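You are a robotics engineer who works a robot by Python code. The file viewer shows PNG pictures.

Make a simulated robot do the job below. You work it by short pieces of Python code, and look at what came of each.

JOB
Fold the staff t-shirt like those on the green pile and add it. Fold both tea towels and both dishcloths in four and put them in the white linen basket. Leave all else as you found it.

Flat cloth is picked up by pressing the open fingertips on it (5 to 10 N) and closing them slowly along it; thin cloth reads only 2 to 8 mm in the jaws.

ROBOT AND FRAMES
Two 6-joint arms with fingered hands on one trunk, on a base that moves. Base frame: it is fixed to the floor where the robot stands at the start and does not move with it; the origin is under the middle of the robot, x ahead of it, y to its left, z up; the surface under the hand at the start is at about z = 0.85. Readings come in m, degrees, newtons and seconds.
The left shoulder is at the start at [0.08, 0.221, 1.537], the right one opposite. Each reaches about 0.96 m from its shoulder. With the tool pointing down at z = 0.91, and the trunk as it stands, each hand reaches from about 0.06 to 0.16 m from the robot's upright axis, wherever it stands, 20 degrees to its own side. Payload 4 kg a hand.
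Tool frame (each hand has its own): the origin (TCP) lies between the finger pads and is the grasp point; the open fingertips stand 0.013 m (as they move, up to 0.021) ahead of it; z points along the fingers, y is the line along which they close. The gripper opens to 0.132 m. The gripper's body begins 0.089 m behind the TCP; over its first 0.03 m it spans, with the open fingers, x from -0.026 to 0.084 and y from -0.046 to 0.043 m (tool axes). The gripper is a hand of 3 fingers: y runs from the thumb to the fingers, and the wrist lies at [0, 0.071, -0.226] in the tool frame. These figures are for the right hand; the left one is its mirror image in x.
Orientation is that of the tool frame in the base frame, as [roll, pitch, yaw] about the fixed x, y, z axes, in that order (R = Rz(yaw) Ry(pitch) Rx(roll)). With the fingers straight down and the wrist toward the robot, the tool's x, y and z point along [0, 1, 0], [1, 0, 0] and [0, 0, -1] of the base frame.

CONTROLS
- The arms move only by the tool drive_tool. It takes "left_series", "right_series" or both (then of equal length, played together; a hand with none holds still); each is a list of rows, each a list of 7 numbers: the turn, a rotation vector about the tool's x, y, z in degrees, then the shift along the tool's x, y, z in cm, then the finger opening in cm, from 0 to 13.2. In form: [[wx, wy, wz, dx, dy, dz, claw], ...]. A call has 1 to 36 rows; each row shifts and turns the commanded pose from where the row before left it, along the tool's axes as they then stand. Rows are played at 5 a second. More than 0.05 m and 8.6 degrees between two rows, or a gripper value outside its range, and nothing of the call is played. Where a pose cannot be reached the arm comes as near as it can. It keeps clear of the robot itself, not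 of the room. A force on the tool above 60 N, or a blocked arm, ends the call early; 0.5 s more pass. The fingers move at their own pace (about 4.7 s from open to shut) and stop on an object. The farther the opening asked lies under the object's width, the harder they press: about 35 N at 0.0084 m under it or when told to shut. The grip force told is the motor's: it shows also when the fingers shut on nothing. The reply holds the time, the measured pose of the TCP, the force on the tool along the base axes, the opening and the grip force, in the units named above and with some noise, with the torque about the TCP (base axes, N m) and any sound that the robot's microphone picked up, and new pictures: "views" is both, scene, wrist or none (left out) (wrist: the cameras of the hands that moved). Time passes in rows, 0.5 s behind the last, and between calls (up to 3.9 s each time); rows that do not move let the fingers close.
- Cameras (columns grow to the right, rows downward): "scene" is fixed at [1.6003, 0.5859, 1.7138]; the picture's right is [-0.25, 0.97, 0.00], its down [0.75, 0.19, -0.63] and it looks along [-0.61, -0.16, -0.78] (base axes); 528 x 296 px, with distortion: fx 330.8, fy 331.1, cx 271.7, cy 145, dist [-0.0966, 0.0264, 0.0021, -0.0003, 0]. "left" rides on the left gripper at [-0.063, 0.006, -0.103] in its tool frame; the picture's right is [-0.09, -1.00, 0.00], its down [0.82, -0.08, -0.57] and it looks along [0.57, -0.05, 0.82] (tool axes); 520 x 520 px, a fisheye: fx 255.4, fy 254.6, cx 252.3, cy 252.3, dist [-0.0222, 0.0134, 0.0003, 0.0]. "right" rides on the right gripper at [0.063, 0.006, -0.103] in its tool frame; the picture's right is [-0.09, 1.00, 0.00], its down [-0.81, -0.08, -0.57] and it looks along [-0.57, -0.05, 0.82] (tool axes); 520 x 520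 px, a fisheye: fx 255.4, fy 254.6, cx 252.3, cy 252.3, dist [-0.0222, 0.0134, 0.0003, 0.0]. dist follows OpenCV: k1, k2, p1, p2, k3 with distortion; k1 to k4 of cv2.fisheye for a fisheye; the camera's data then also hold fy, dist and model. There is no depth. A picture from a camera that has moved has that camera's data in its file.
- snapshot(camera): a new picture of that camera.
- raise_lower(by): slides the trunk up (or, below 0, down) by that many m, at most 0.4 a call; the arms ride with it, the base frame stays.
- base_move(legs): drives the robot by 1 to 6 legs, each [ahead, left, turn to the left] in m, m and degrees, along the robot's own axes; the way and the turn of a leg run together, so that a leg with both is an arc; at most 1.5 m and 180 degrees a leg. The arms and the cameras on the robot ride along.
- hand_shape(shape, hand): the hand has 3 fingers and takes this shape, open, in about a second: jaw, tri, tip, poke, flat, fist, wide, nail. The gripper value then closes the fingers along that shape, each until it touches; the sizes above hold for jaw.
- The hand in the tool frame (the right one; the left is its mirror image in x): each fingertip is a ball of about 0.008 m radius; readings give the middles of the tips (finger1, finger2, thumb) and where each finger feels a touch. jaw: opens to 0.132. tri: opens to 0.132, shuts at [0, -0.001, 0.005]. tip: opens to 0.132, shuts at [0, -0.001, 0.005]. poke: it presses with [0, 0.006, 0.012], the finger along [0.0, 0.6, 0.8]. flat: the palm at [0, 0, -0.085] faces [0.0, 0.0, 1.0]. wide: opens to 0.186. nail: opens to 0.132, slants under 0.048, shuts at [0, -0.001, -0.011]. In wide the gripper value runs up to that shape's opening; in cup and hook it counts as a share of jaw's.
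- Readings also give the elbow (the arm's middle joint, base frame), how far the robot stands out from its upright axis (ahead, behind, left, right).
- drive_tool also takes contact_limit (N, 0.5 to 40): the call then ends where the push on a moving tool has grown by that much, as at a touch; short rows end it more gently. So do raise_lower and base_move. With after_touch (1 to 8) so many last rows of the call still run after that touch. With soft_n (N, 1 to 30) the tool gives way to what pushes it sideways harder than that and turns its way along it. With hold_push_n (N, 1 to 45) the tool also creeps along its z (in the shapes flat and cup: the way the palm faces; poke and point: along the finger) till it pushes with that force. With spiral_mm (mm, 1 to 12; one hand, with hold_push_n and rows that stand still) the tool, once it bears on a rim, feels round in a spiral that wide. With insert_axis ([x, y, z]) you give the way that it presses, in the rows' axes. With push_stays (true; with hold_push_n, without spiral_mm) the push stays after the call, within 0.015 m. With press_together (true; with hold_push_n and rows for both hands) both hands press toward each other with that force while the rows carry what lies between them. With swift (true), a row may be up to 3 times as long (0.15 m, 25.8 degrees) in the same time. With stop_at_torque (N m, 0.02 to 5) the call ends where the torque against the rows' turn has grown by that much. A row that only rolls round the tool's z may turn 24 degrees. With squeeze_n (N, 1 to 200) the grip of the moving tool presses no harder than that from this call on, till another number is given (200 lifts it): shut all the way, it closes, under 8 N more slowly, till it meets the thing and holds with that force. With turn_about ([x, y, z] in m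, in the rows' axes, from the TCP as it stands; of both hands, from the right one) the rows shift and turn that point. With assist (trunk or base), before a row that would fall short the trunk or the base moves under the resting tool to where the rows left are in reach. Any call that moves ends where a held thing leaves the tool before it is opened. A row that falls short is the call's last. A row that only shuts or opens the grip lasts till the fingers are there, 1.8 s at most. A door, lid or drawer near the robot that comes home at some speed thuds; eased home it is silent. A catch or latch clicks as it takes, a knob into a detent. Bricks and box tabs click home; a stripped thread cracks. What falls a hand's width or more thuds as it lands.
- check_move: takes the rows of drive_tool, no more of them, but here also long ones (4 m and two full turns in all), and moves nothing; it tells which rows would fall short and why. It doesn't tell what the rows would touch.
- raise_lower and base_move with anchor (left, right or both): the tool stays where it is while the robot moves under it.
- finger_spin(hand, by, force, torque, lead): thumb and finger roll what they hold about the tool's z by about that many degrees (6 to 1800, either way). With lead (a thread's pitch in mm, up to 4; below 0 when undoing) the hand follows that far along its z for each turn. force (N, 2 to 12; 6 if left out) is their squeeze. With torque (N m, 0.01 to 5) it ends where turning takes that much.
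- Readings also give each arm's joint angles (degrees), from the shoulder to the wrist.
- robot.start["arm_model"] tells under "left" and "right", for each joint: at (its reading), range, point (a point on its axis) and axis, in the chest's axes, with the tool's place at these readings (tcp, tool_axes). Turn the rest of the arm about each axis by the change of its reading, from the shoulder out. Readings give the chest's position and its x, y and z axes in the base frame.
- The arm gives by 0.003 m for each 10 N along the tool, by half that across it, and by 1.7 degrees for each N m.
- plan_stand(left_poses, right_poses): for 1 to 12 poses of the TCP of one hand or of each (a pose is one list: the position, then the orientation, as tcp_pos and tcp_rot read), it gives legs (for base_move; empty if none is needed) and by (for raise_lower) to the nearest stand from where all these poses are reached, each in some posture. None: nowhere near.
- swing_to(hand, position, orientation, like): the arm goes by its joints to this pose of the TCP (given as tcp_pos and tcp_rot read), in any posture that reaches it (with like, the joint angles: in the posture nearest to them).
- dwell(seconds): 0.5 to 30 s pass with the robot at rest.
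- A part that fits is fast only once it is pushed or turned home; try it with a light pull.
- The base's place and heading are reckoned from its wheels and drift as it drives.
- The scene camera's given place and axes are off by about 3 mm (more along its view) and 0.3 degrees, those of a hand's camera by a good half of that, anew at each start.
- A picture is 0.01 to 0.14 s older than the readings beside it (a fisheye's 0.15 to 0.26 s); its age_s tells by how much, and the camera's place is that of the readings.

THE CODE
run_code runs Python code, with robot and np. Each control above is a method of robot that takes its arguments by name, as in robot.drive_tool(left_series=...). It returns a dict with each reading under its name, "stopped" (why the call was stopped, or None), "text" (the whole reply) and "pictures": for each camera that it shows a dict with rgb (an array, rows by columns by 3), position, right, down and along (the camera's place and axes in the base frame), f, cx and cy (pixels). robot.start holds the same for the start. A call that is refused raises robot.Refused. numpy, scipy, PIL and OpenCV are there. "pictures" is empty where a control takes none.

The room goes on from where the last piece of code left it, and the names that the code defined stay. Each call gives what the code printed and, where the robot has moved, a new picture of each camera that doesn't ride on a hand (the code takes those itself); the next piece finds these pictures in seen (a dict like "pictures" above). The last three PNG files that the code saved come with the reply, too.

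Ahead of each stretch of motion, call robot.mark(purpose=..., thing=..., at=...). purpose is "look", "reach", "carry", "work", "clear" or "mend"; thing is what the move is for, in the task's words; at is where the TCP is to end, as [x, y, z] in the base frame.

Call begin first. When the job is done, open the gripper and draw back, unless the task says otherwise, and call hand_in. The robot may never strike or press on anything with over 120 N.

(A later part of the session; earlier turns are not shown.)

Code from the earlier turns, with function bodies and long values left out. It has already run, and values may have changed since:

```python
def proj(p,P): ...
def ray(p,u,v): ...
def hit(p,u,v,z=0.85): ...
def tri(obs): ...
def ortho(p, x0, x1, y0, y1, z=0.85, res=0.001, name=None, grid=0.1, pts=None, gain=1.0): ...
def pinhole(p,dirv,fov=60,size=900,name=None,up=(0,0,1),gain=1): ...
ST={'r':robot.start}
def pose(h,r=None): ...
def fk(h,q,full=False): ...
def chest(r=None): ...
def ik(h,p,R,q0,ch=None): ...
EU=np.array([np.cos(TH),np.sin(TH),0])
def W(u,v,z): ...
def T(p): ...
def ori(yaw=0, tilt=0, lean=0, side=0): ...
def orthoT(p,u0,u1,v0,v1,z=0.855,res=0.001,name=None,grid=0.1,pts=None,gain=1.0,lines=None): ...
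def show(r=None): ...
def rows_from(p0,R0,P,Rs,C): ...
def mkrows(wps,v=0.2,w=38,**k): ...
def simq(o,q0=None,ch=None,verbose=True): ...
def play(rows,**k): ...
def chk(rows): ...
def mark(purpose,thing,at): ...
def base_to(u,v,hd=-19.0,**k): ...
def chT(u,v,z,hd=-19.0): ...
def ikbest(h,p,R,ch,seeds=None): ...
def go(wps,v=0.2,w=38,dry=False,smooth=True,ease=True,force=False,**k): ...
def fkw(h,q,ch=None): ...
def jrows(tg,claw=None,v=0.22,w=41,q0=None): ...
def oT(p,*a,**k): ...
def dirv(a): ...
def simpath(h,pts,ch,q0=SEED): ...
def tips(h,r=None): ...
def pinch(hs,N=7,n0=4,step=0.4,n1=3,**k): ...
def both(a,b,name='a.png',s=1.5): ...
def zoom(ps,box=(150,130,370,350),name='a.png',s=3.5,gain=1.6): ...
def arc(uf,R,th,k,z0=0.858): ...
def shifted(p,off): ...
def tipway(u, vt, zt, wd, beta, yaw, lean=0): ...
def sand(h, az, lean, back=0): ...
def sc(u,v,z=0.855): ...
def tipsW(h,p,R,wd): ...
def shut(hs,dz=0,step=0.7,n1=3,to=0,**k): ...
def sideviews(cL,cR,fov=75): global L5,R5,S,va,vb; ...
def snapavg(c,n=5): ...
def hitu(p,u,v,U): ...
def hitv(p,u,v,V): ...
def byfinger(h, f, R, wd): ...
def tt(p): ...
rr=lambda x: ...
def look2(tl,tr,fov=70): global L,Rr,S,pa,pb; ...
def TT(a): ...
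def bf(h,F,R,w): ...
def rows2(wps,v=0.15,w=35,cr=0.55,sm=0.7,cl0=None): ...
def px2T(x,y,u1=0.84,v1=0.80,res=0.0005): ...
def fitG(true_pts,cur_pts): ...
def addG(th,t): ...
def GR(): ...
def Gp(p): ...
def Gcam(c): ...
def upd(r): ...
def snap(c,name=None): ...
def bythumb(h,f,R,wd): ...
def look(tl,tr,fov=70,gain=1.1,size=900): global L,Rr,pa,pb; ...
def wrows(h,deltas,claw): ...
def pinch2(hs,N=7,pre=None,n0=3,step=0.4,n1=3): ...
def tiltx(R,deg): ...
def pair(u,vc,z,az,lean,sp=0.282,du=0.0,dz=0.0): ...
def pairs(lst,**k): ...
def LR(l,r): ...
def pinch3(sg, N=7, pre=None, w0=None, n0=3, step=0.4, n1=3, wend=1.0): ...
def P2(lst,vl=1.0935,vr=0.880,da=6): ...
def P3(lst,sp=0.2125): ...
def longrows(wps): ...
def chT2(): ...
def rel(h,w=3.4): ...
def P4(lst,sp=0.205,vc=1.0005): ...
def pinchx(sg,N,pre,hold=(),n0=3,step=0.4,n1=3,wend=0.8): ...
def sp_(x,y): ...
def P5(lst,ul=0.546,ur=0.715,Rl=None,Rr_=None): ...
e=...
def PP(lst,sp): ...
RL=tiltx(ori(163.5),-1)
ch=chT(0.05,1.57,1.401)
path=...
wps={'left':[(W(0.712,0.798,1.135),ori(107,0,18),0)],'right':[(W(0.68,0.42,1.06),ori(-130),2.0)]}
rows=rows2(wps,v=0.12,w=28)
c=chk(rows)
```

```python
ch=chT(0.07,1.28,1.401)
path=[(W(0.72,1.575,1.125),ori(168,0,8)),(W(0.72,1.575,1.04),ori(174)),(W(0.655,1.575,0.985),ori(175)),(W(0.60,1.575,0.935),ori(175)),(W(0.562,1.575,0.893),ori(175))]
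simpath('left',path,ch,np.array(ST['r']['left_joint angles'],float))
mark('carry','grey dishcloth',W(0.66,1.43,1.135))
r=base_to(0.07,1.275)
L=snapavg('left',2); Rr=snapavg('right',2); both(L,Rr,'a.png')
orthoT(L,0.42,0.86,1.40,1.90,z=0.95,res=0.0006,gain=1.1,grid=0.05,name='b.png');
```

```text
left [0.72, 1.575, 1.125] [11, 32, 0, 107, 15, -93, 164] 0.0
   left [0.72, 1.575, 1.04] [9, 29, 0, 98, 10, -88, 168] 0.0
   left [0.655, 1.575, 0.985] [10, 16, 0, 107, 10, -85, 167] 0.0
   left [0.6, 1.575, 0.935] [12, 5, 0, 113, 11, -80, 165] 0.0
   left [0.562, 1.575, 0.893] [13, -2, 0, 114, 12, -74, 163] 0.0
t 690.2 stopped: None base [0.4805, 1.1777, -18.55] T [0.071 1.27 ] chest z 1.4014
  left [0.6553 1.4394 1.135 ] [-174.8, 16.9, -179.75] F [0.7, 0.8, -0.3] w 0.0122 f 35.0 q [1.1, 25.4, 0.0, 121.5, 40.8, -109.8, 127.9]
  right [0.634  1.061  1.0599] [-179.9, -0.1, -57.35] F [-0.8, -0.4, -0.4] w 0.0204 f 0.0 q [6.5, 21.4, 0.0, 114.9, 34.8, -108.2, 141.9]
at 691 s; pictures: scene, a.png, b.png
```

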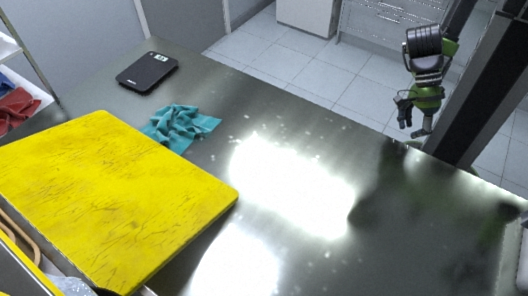

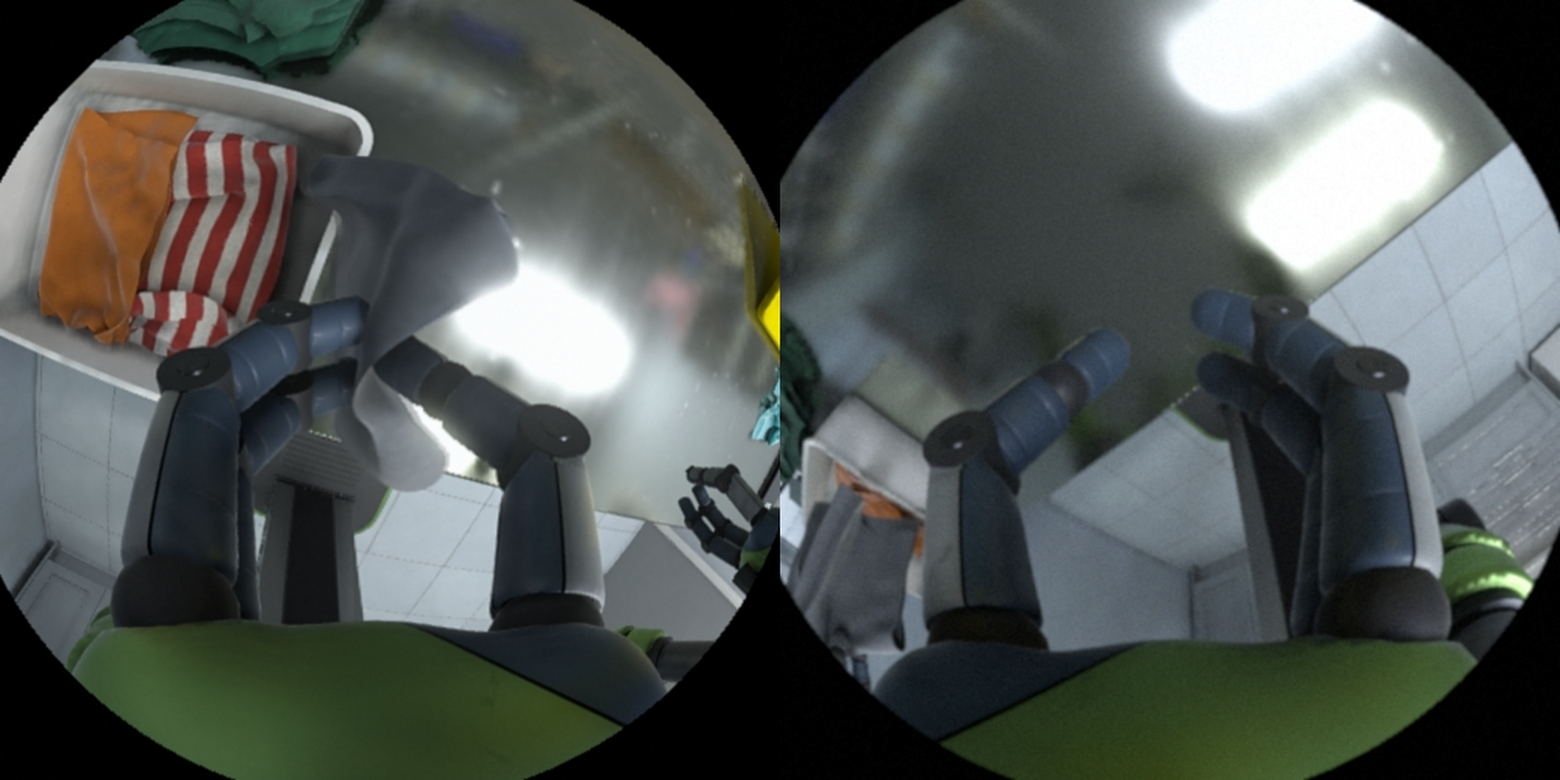

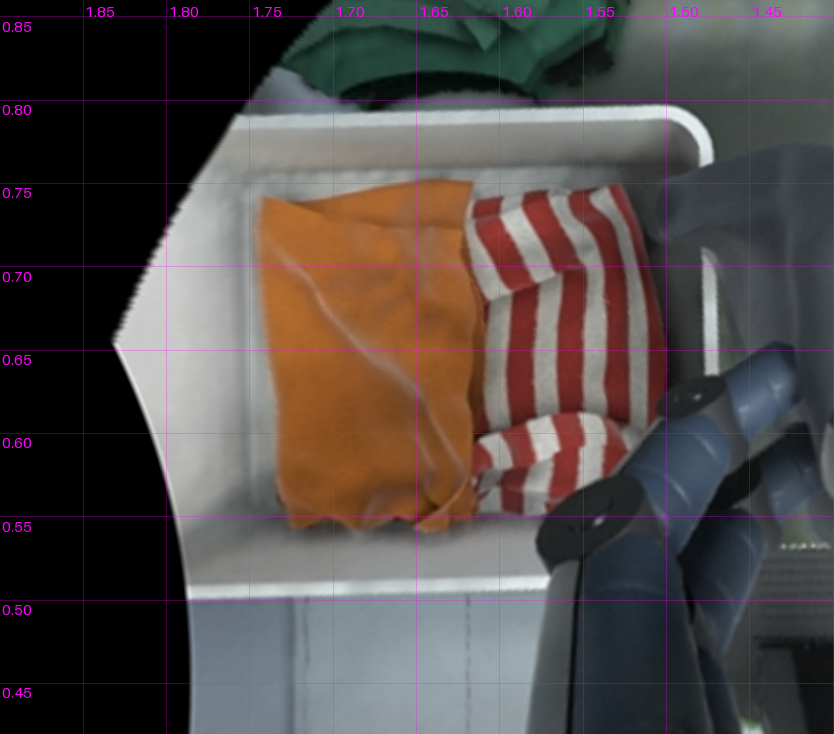

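```python
mark('carry','grey dishcloth',W(0.575,1.582,0.893))
V0=1.582
wps={'left':[(W(0.715,1.56,1.135),ori(155,0,10),0),(W(0.732,V0,1.09),ori(172,0,3),0),(W(0.732,V0,1.04),ori(174),0)]}
rows=rows2(wps,v=[0.12,0.09,0.07],w=30); c=chk(rows)
if 'fall short' not in c['text']:
    r=play(rows); show(r)
    L=snap('left'); pa=pinhole(L,W(0.72,V0,0.93)-np.array(L['position']),fov=80,size=800,name='a.png',gain=1.4,up=EU)
```

```text
every row is in reach
left fingertips at the last pose, as now bent (base frame): [[1.156, 1.367, 1.037], [1.148, 1.344, 1.038], [1.167, 1.35, 1.039]]
t 695.4 stopped: None base [0.4804, 1.178, -18.55] T [0.071 1.27 ] chest z 1.4014
  left [0.7315 1.5838 1.0397] [179.9, 0.1, -115.15] F [0.9, 1.2, -0.8] w 0.0118 f 35.0 q [10.2, 30.0, 0.0, 96.2, 10.7, -87.4, 166.4]
  right [0.6335 1.0625 1.0604] [-179.9, -0.1, -57.35] F [0.0, -0.1, -0.6] w 0.0204 f 0.0 q [6.5, 21.4, 0.0, 115.0, 34.9, -108.2, 141.9]
   ["left joints allow a turn about the tool's z of: [70.0, 0.0]"]
at 696 s; pictures: scene, a.png
```

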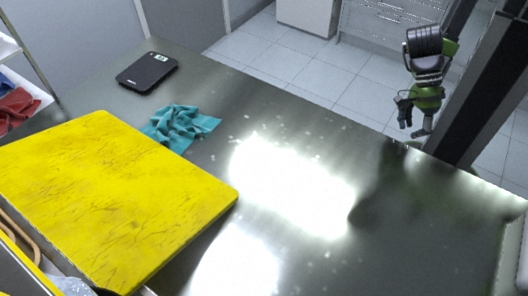

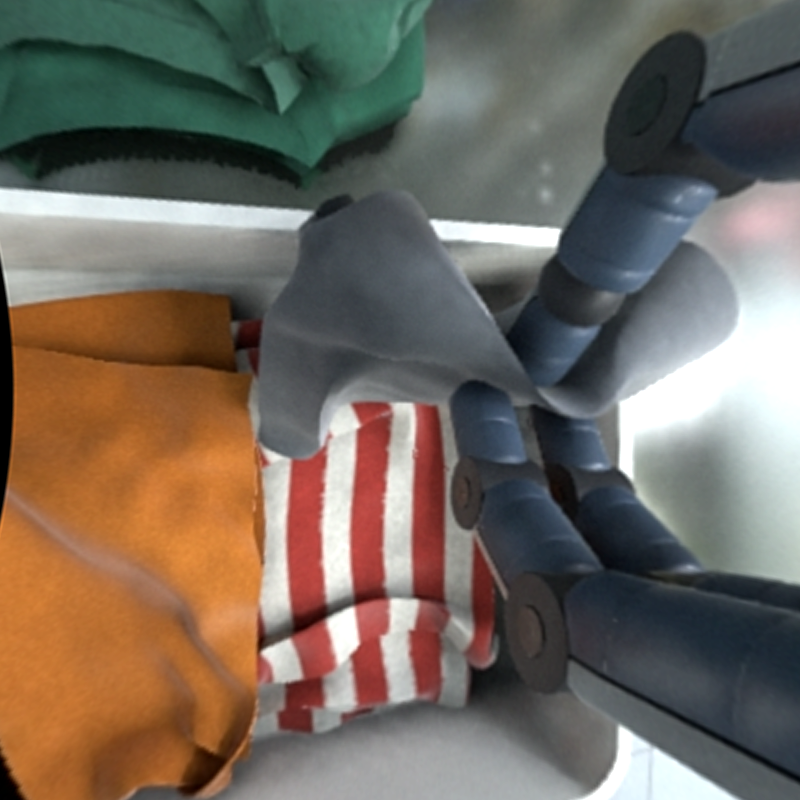

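```python
Q=ori(175)
wps={'left':[(W(0.712,V0,1.018),Q,0),(W(0.662,V0,0.99),Q,0),(W(0.61,V0,0.94),Q,0),(W(0.583,V0,0.908),Q,0),(W(0.573,V0,0.895),Q,0)]}
rows=rows2(wps,v=[0.06,0.08,0.08,0.07,0.04]); c=chk(rows)
if 'fall short' not in c['text']:
    r=play(rows); show(r)
    L=snap('left'); pa=pinhole(L,W(0.62,V0,0.88)-np.array(L['position']),fov=90,size=900,name='a.png',gain=1.5,up=EU)
```

```text
every row is in reach
left fingertips at the last pose, as now bent (base frame): [[1.001, 1.4, 0.891], [0.994, 1.378, 0.892], [1.013, 1.384, 0.894]]
t 700.3 stopped: None base [0.4804, 1.178, -18.55] T [0.071 1.27 ] chest z 1.4014
  left [0.5734 1.5806 0.8947] [179.9, 0.0, -114.05] F [1.4, 1.2, -0.6] w 0.0118 f 35.1 q [14.2, -0.6, 0.0, 113.0, 13.0, -74.4, 161.1]
  right [0.6335 1.0625 1.0604] [-179.9, -0.1, -57.35] F [-0.3, -0.3, -0.5] w 0.0204 f 0.1 q [6.5, 21.5, 0.0, 114.8, 34.8, -108.1, 141.9]
   ["left joints allow a turn about the tool's z of: [80.0, -10.0]"]
at 700 s; pictures: scene, a.png
```

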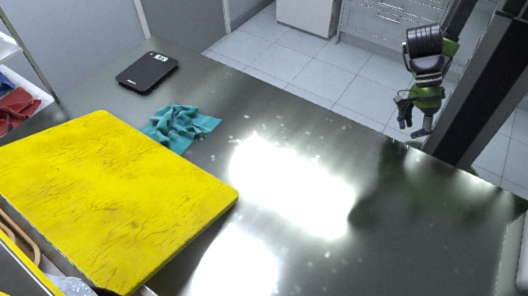

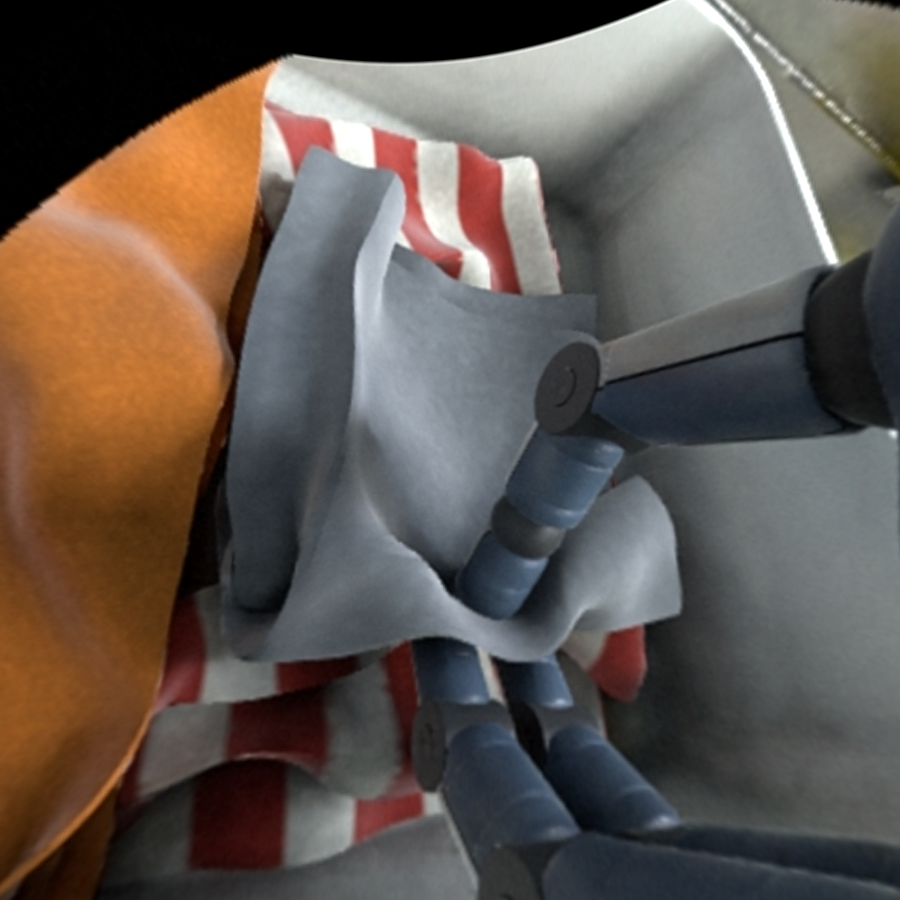

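```python
mark('clear','grey dishcloth',W(0.60,1.56,1.0))
wps={'left':[(W(0.573,V0,0.893),Q,1.2),(W(0.574,V0,0.893),Q,3.2),(W(0.574,V0,0.895),Q,3.2),(W(0.576,V0,0.94),Q,3.2),(W(0.585,1.575,1.0),ori(160),3.2)]}
rows=rows2(wps,v=[0.03,0.05,0.006,0.08,0.12],cl0={'left':1.2}); c=chk(rows)
if 'fall short' not in c['text']:
    r=play(rows); show(r)
    L=snapavg('left',3); pa=pinhole(L,W(0.63,V0,0.88)-np.array(L['position']),fov=65,size=900,name='a.png',gain=1.5,up=EU)
    orthoT(L,0.48,0.82,1.44,1.86,z=0.88,res=0.0005,gain=1.4,grid=0.05,name='b.png')
```

```text
every row is in reach
left fingertips at the last pose, as now bent (base frame): [[1.015, 1.393, 0.997], [1.001, 1.373, 0.998], [1.021, 1.375, 1.0]]
t 704.3 stopped: None base [0.4805, 1.1779, -18.55] T [0.071 1.27 ] chest z 1.4014
  left [0.5845 1.5748 1.0008] [-179.7, -0.1, -128.65] F [0.7, 1.1, -0.7] w 0.0319 f 0.0 q [15.5, 8.7, 0.0, 121.3, 22.3, -94.9, 153.4]
  right [0.6335 1.0625 1.0604] [-179.9, -0.1, -57.35] F [-0.1, -0.4, -0.6] w 0.0204 f 0.1 q [6.5, 21.4, 0.0, 114.8, 34.9, -108.2, 141.9]
   ["left joints allow a turn about the tool's z of: [40.0, -20.0]"]
at 704 s; pictures: scene, a.png, b.png
```

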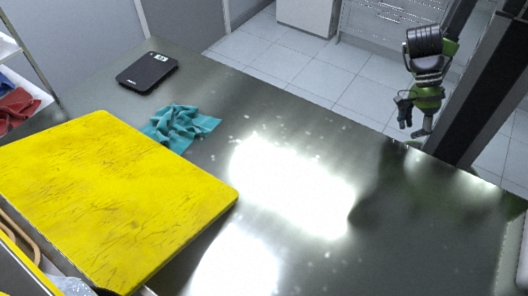

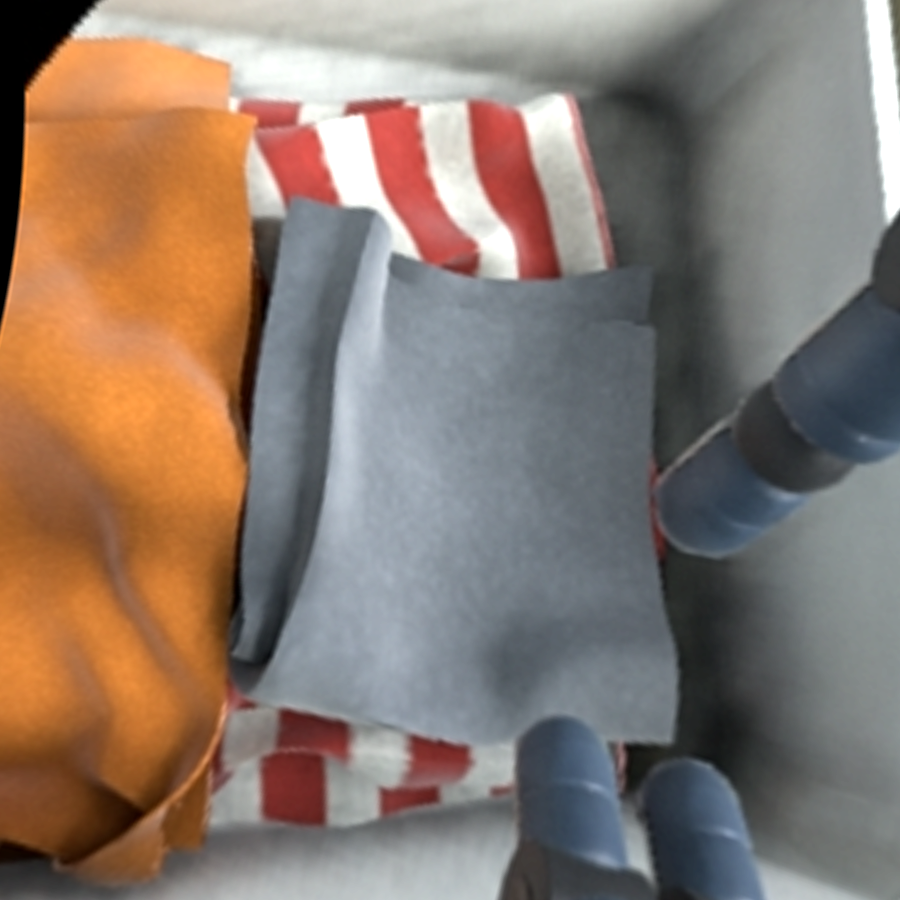

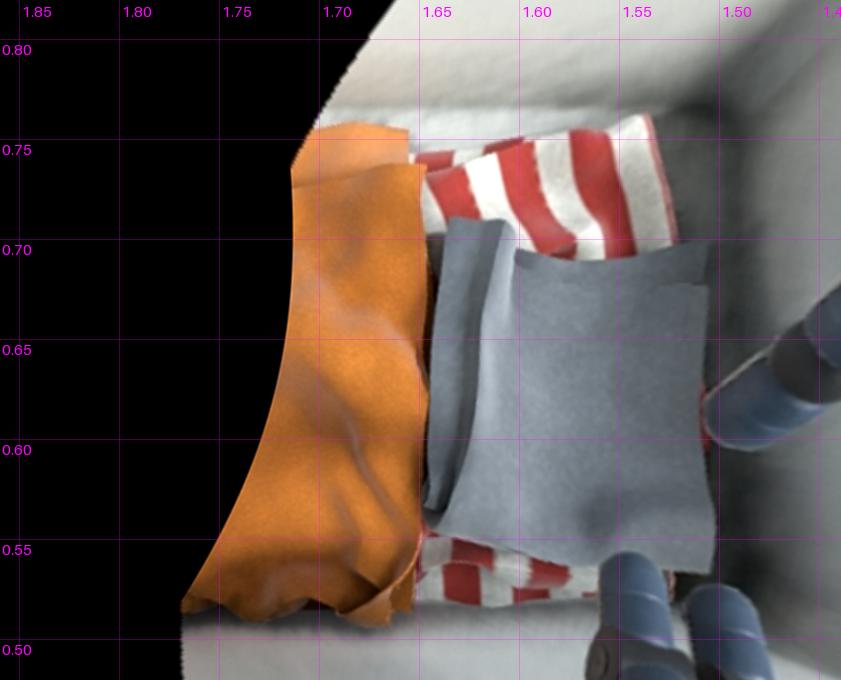

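```python
mark('work','grey dishcloth',W(0.665,1.64,0.895))
Q=ori(170)
wps={'left':[(W(0.655,1.58,0.93),Q,3.2),(W(0.665,1.592,0.904),Q,3.2),(W(0.665,1.622,0.90),Q,3.2),(W(0.665,1.636,0.892),Q,3.2),(W(0.665,1.64,0.92),Q,3.2),(W(0.65,1.60,1.0),ori(155),2.2),(W(0.63,1.50,1.07),ori(135),0.8)]}
rows=rows2(wps,v=[0.14,0.08,0.05,0.03,0.07,0.15,0.18],sm=0.4); c=chk(rows)
if 'fall short' not in c['text']:
    r=play(rows); show(r)
    L=snapavg('left',3); pa=pinhole(L,W(0.63,1.62,0.88)-np.array(L['position']),fov=55,size=900,name='a.png',gain=1.4,up=EU)
    orthoT(L,0.48,0.82,1.44,1.86,z=0.88,res=0.0005,gain=1.4,grid=0.05,name='b.png')
```

```text
every row is in reach
left fingertips at the last pose, as now bent (base frame): [[1.04, 1.322, 1.063], [1.02, 1.309, 1.064], [1.056, 1.274, 1.065]]
t 709.1 stopped: None base [0.4804, 1.178, -18.55] T [0.071 1.27 ] chest z 1.4014
  left [0.6299 1.4996 1.0694] [179.8, 0.0, -153.95] F [0.4, 1.3, -0.2] w 0.0074 f 0.0 q [6.7, 22.0, 0.0, 116.0, 32.1, -107.9, 146.2]
  right [0.6335 1.0626 1.0605] [-179.9, -0.1, -57.35] F [-0.9, -0.2, -0.7] w 0.0204 f 0.1 q [6.5, 21.4, 0.0, 114.9, 34.9, -108.2, 141.9]
   ["left joints allow a turn about the tool's z of: [20.0, -30.0]"]
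at 709 s; pictures: scene, a.png, b.png
```

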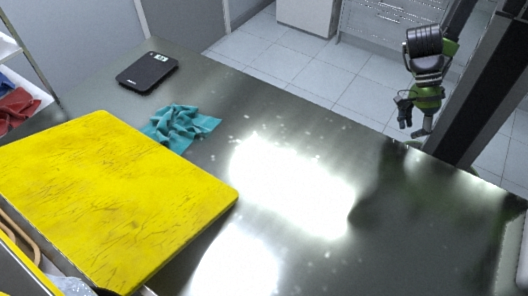

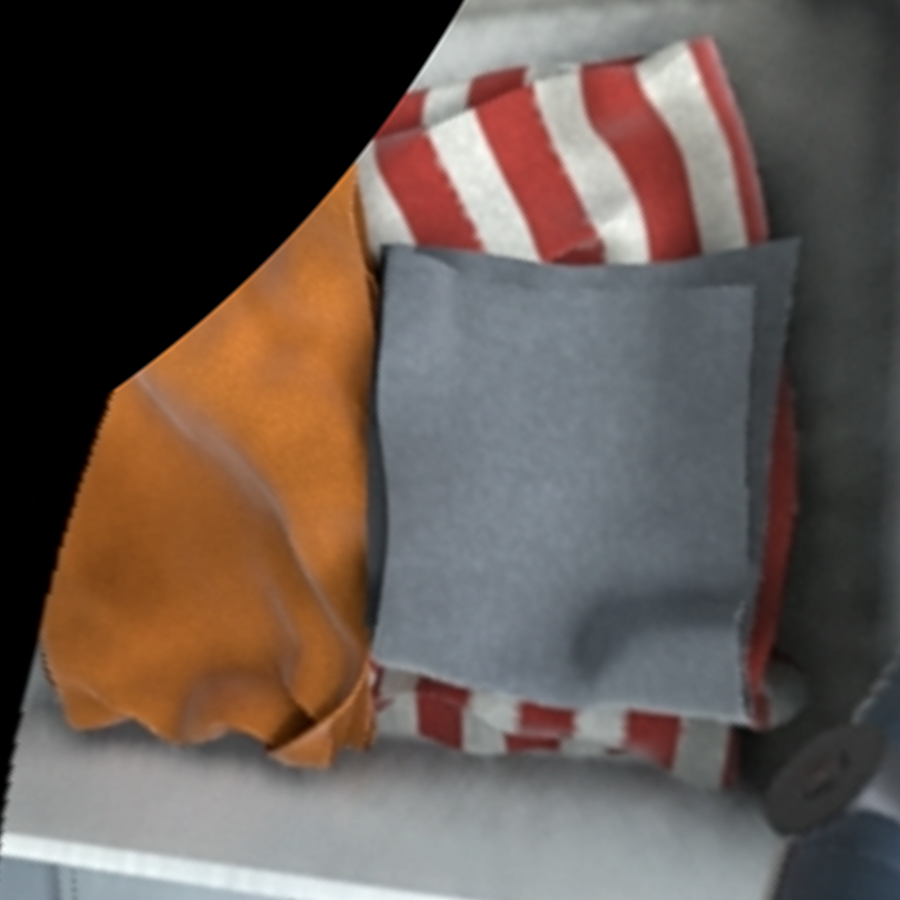

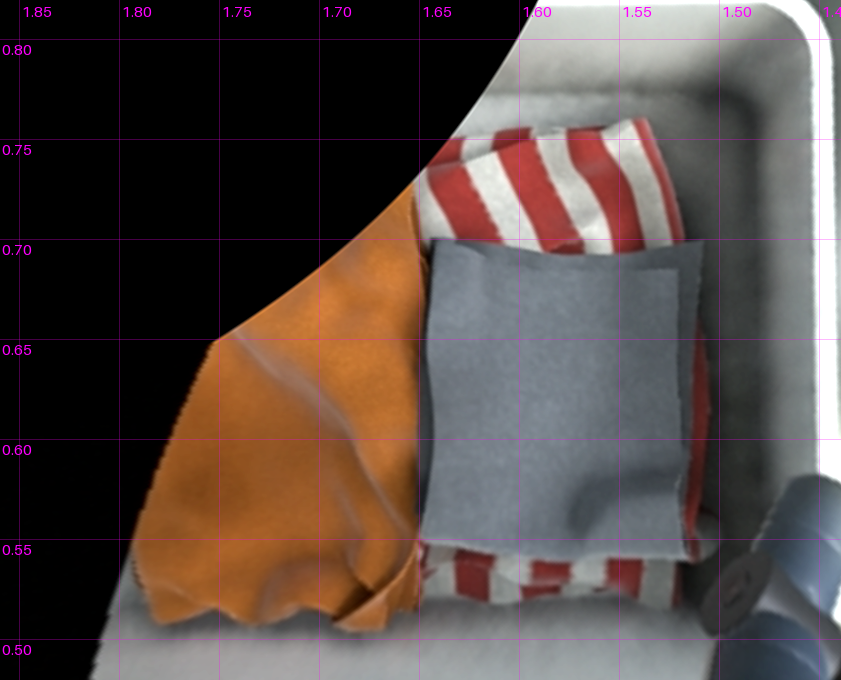

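```python
mark('reach','teal dishcloth',W(0.69,0.65,1.07))
r=base_to(0.13,0.42)
L=snapavg('left',3); Rr=snapavg('right',3); S=snapavg('scene',8)
orthoT(S,0.45,0.99,0.05,0.63,z=0.852,res=0.0006,name='a.png',gain=1.15,grid=0.05)
orthoT(L,0.45,0.99,0.05,0.63,z=0.852,res=0.0006,name='b.png',gain=1.15,grid=0.05)
orthoT(Rr,0.45,0.99,0.05,0.63,z=0.852,res=0.0006,name='c.png',gain=1.0,grid=0.05);
```

```text
t 714.2 stopped: None base [0.262, 0.3544, -18.35] T [0.132 0.42 ] chest z 1.4014
  left [0.6908 0.65   1.0692] [179.8, 0.0, -153.75] F [0.5, 1.6, 0.1] w 0.0077 f 0.0 q [6.8, 22.0, 0.0, 116.0, 32.1, -107.8, 146.2]
  right [0.6953 0.2127 1.0602] [-179.9, -0.1, -57.25] F [0.1, 0.6, -0.5] w 0.0204 f 0.0 q [6.5, 21.4, 0.0, 114.9, 34.9, -108.2, 141.9]
at 714 s; pictures: scene, a.png, b.png, c.png
```

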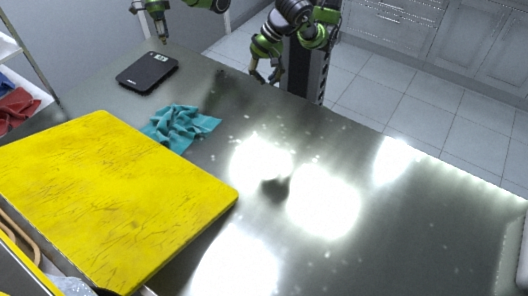

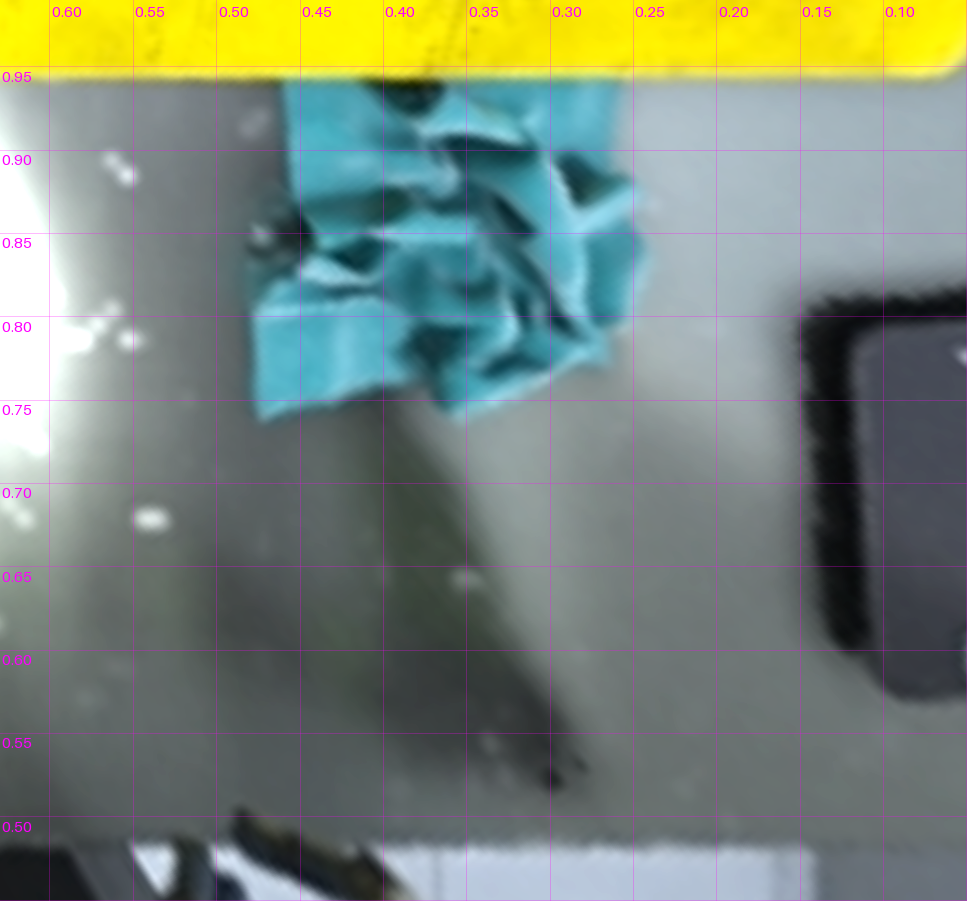

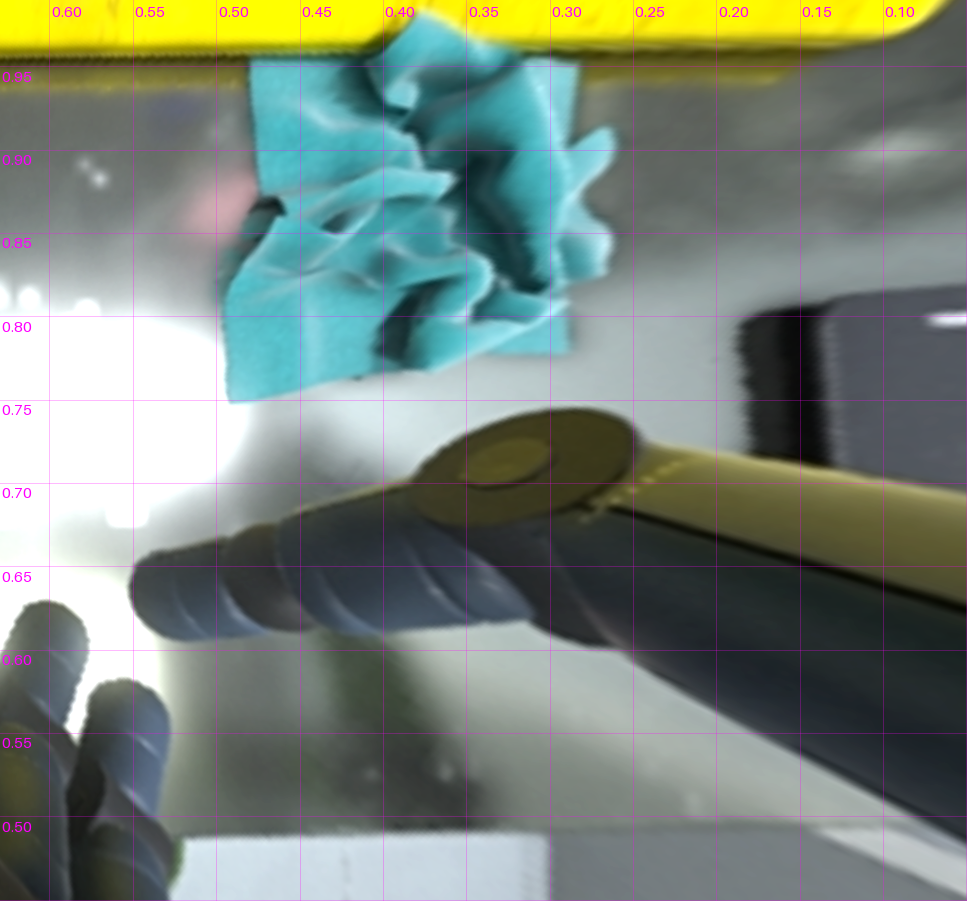

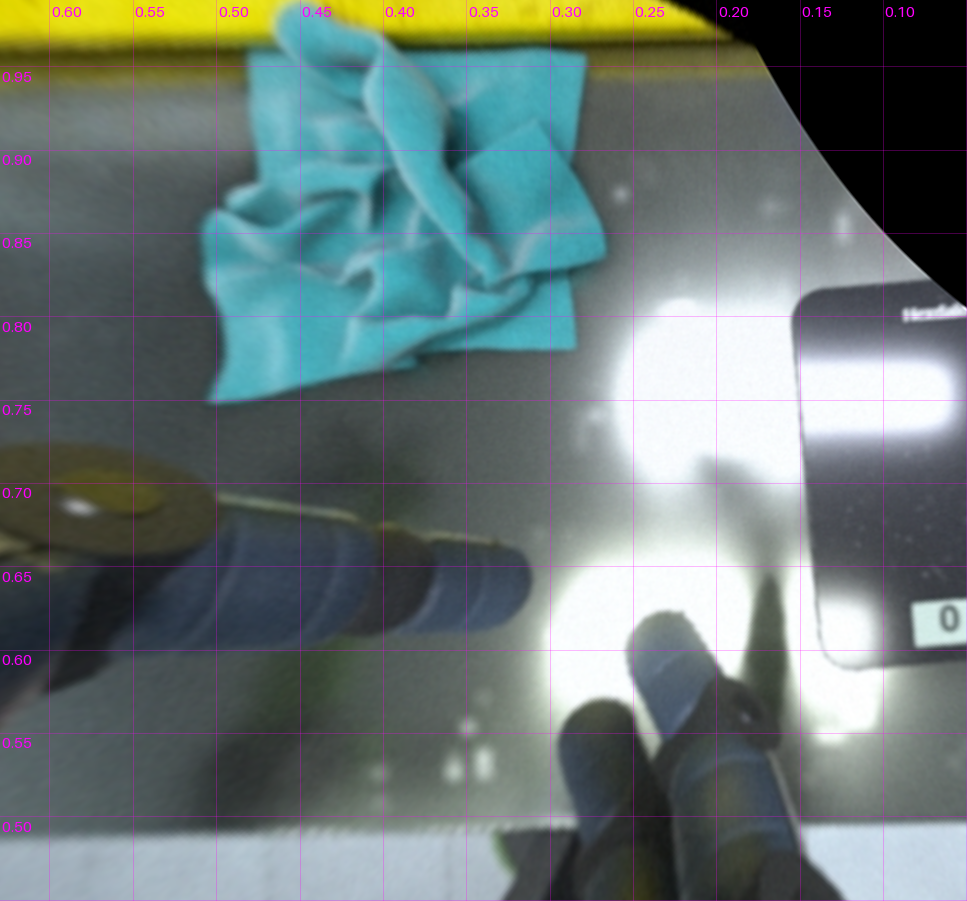

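```python
th,t=fitG([(0.770,0.268),(0.946,0.460),(0.943,0.258),(0.481,0.538),(0.481,0.088)],[(0.779,0.287),(0.956,0.48),(0.956,0.28),(0.488,0.55),(0.496,0.10)])
addG(th,t); show()
L=snapavg('left',4); Rr=snapavg('right',4)
RL=ori(135); RR=ori(-135)
tl=(W(0.767,0.456,0.8625),RL,0.5); tr=(W(0.789,0.289,0.8625),RR,0.5)
pl=[T(x) for x in tipsW('left',*tl)]; pr=[T(x) for x in tipsW('right',*tr)]
orthoT(L,0.70,0.97,0.22,0.52,z=0.853,res=0.0003,name='a.png',gain=1.2,grid=0.02,pts=pl+pr)
orthoT(Rr,0.70,0.97,0.22,0.52,z=0.853,res=0.0003,name='b.png',gain=1.1,grid=0.02,pts=pl+pr);
```

```text
th -1.0359140505622204 res [[-2.2, 2.0], [1.3, -1.5], [1.4, 0.6], [-0.1, -0.6], [-0.3, -0.6]]
t 714.2 stopped: None base [0.2513, 0.3516, -19.38] T [0.123 0.414] chest z 1.4014
  left [0.6856 0.6338 1.0692] [179.8, 0.0, -154.78] F [0.5, 1.6, 0.1] w 0.0077 f 0.0 q [6.8, 22.0, 0.0, 116.0, 32.1, -107.8, 146.2]
  right [0.6822 0.1964 1.0602] [-179.9, -0.1, -58.28] F [0.1, 0.6, -0.5] w 0.0204 f 0.0 q [6.5, 21.4, 0.0, 114.9, 34.9, -108.2, 141.9]
at 714 s; pictures: a.png, b.png
```

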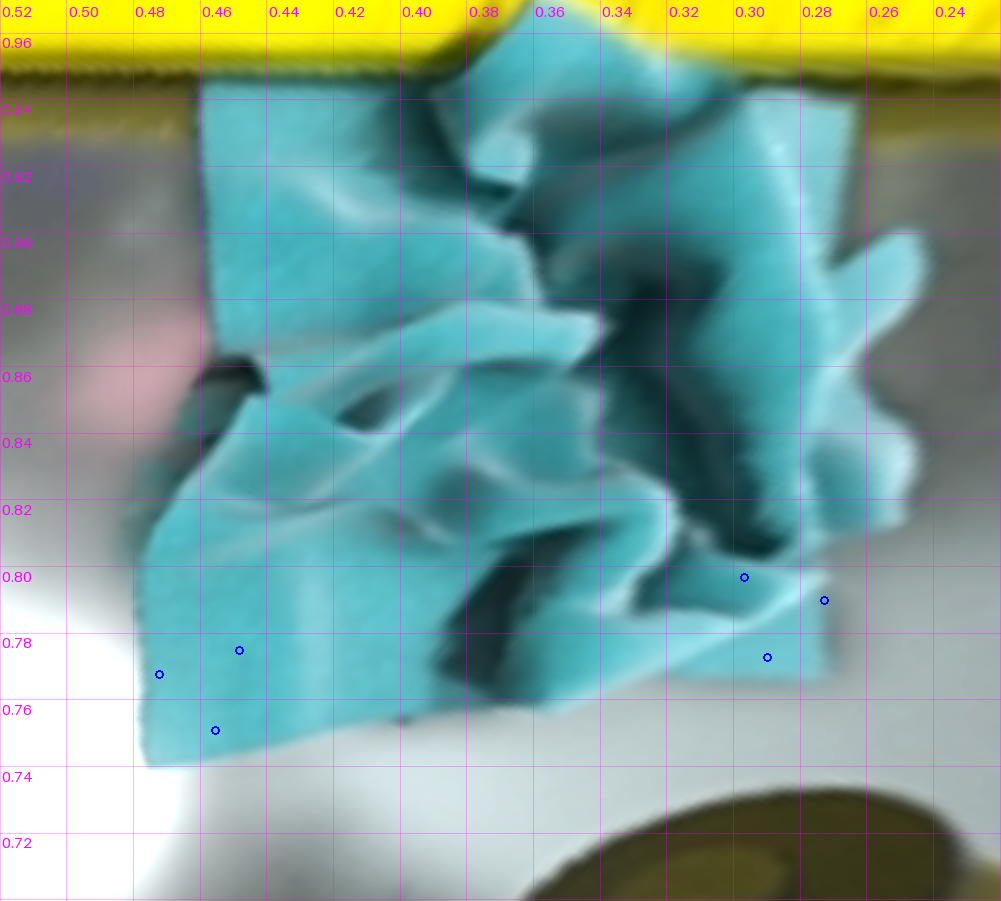

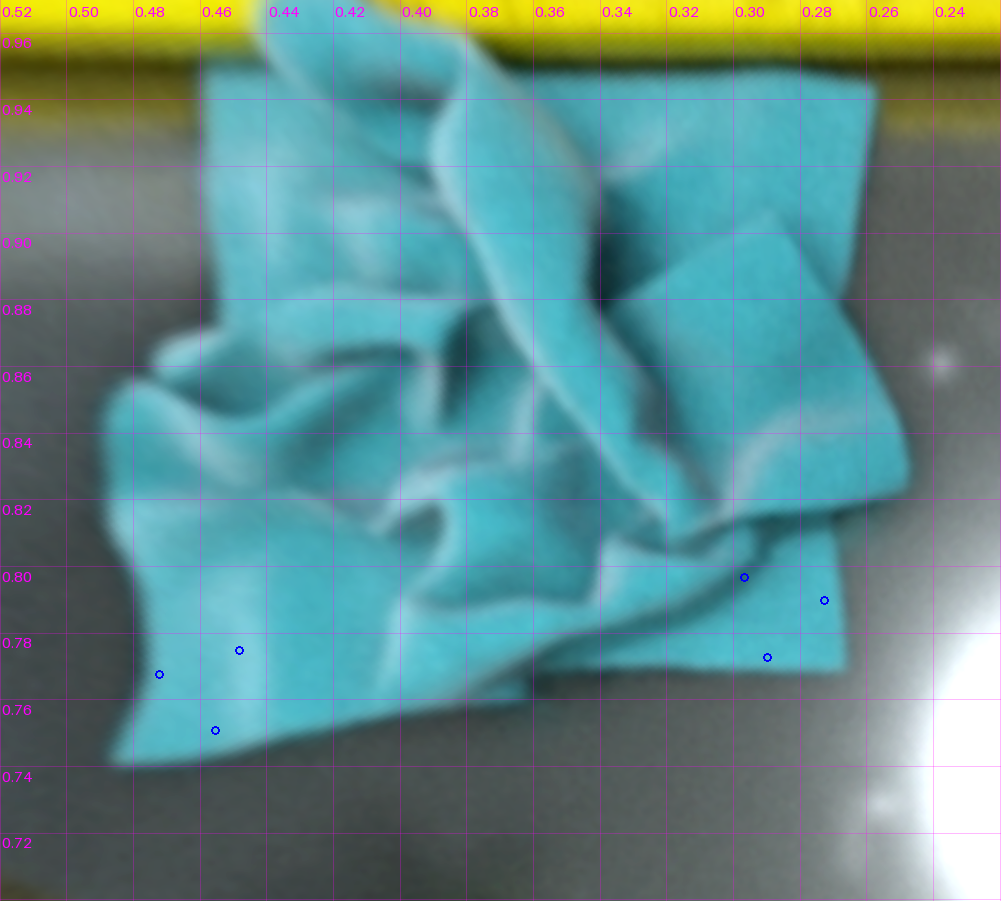

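```python
mark('reach','teal dishcloth',W(0.767,0.454,0.865))
RL=ori(135); RR=tiltx(ori(-148),18)
tr=byfinger('right',(0.782,0.2865,0.867),RR,0.5)
wps={'left':[(W(0.755,0.475,0.935),RL,0.5),(W(0.767,0.454,0.895),RL,0.5),(W(0.767,0.454,0.872),RL,0.5)],'right':[(tr[0]+W(-0.015,-0.012,0.06),RR,0.8),(tr[0]+W(-0.004,-0.002,0.022),RR,0.5),tr]}
rows=rows2(wps,v=[0.2,0.12,0.06]); c=chk(rows)
if 'fall short' not in c['text']:
    r=play(rows); show(r); print(np.round(tips('left'),3),np.round(tips('right'),3))
    mark('work','teal dishcloth',W(0.594,0.54,0.863))
    n=17; s=np.linspace(0,1,n+1); du=np.diff(e(s)); dv=np.diff(e(s*1.4))
    rows={'left':wrows('left',[(0,0,-0.004),(0,0,-0.003),(0,0,0),(0,0,0)]+[(-0.175*a,0.084*b,0) for a,b in zip(du,dv)]+[(0,0,0)]*2,0.5),
          'right':wrows('right',[(0,0,-0.004),(0,0,-0.003),(0,0,0),(0,0,0)]+[(-0.198*a,0.0*b,0) for a,b in zip(du,dv)]+[(0,0,0)]*2,0.5)}
    c=chk(rows)
    if 'fall short' not in c['text']:
        r=play(rows,hold_push_n=3); show(r)
    S=snapavg('scene',6); orthoT(S,0.5,0.99,0.18,0.62,z=0.853,res=0.0005,name='a.png',gain=1.15,grid=0.05)
    L=snap('left'); Rr=snap('right'); both(L,Rr,'b.png')
```

```text
every row is in reach
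left fingertips at the last pose, as now bent (base frame): [[0.954, 0.278, 0.867], [0.934, 0.265, 0.867], [0.958, 0.25, 0.868]]
right fingertips at the last pose, as now bent (base frame): [[0.928, 0.081, 0.865], [0.92, 0.103, 0.865], [0.957, 0.104, 0.877]]
t 717.1 stopped: None base [0.2512, 0.3515, -19.38] T [0.123 0.414] chest z 1.4014
  left [0.7665 0.4541 0.8726] [179.9, -0.3, -154.28] F [0.5, 1.4, -0.4] w 0.0053 f 0.0 q [-14.0, 23.6, 0.0, 77.2, 21.3, -66.6, 146.6]
  right [0.7895 0.2913 0.8749] [-162.0, -0.2, -76.98] F [-0.1, 0.6, -1.2] w 0.0055 f 0.0 q [-3.4, 13.9, 0.0, 86.2, 32.2, -50.2, 141.5]
   ["left joints allow a turn about the tool's z of: [120.0, -20.0]", "right joints allow a turn about the tool's z of: [20.0, -130.0]"]
[[0.768 0.47  0.867]
 [0.75  0.454 0.868]
 [0.775 0.446 0.868]] [[0.789 0.277 0.867]
 [0.777 0.296 0.867]
 [0.801 0.298 0.875]]
every row is in reach
left fingertips at the last pose, as now bent (base frame): [[0.801, 0.395, 0.859], [0.78, 0.382, 0.859], [0.802, 0.37, 0.86]]
right fingertips at the last pose, as now bent (base frame): [[0.742, 0.125, 0.86], [0.734, 0.147, 0.86], [0.757, 0.143, 0.868]]
t 722.3 stopped: None base [0.2512, 0.3516, -19.38] T [0.123 0.414] chest z 1.4014
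  left [0.5905 0.5381 0.8651] [-179.9, -0.1, -153.88] F [1.0, 1.5, 2.4] w 0.0067 f 0.1 q [-7.8, -5.4, 0.0, 112.8, 23.6, -74.8, 143.8]
  right [0.5946 0.2932 0.8707] [-161.6, -0.3, -76.98] F [2.5, 0.6, 13.9] w 0.0048 f 0.0 q [-5.7, -15.7, 0.0, 117.5, 29.7, -50.2, 145.0]
   ['left_mean force: [1.14, 0.98, 3.17]', 'right_mean force: [3.04, 1.02, 15.77]', "left joints allow a turn about the tool's z of: [70.0, -20.0]", "right joints allow a turn about the tool's z of: [10.0, -100.0]"]
at 722 s; pictures: scene, a.png, b.png
```

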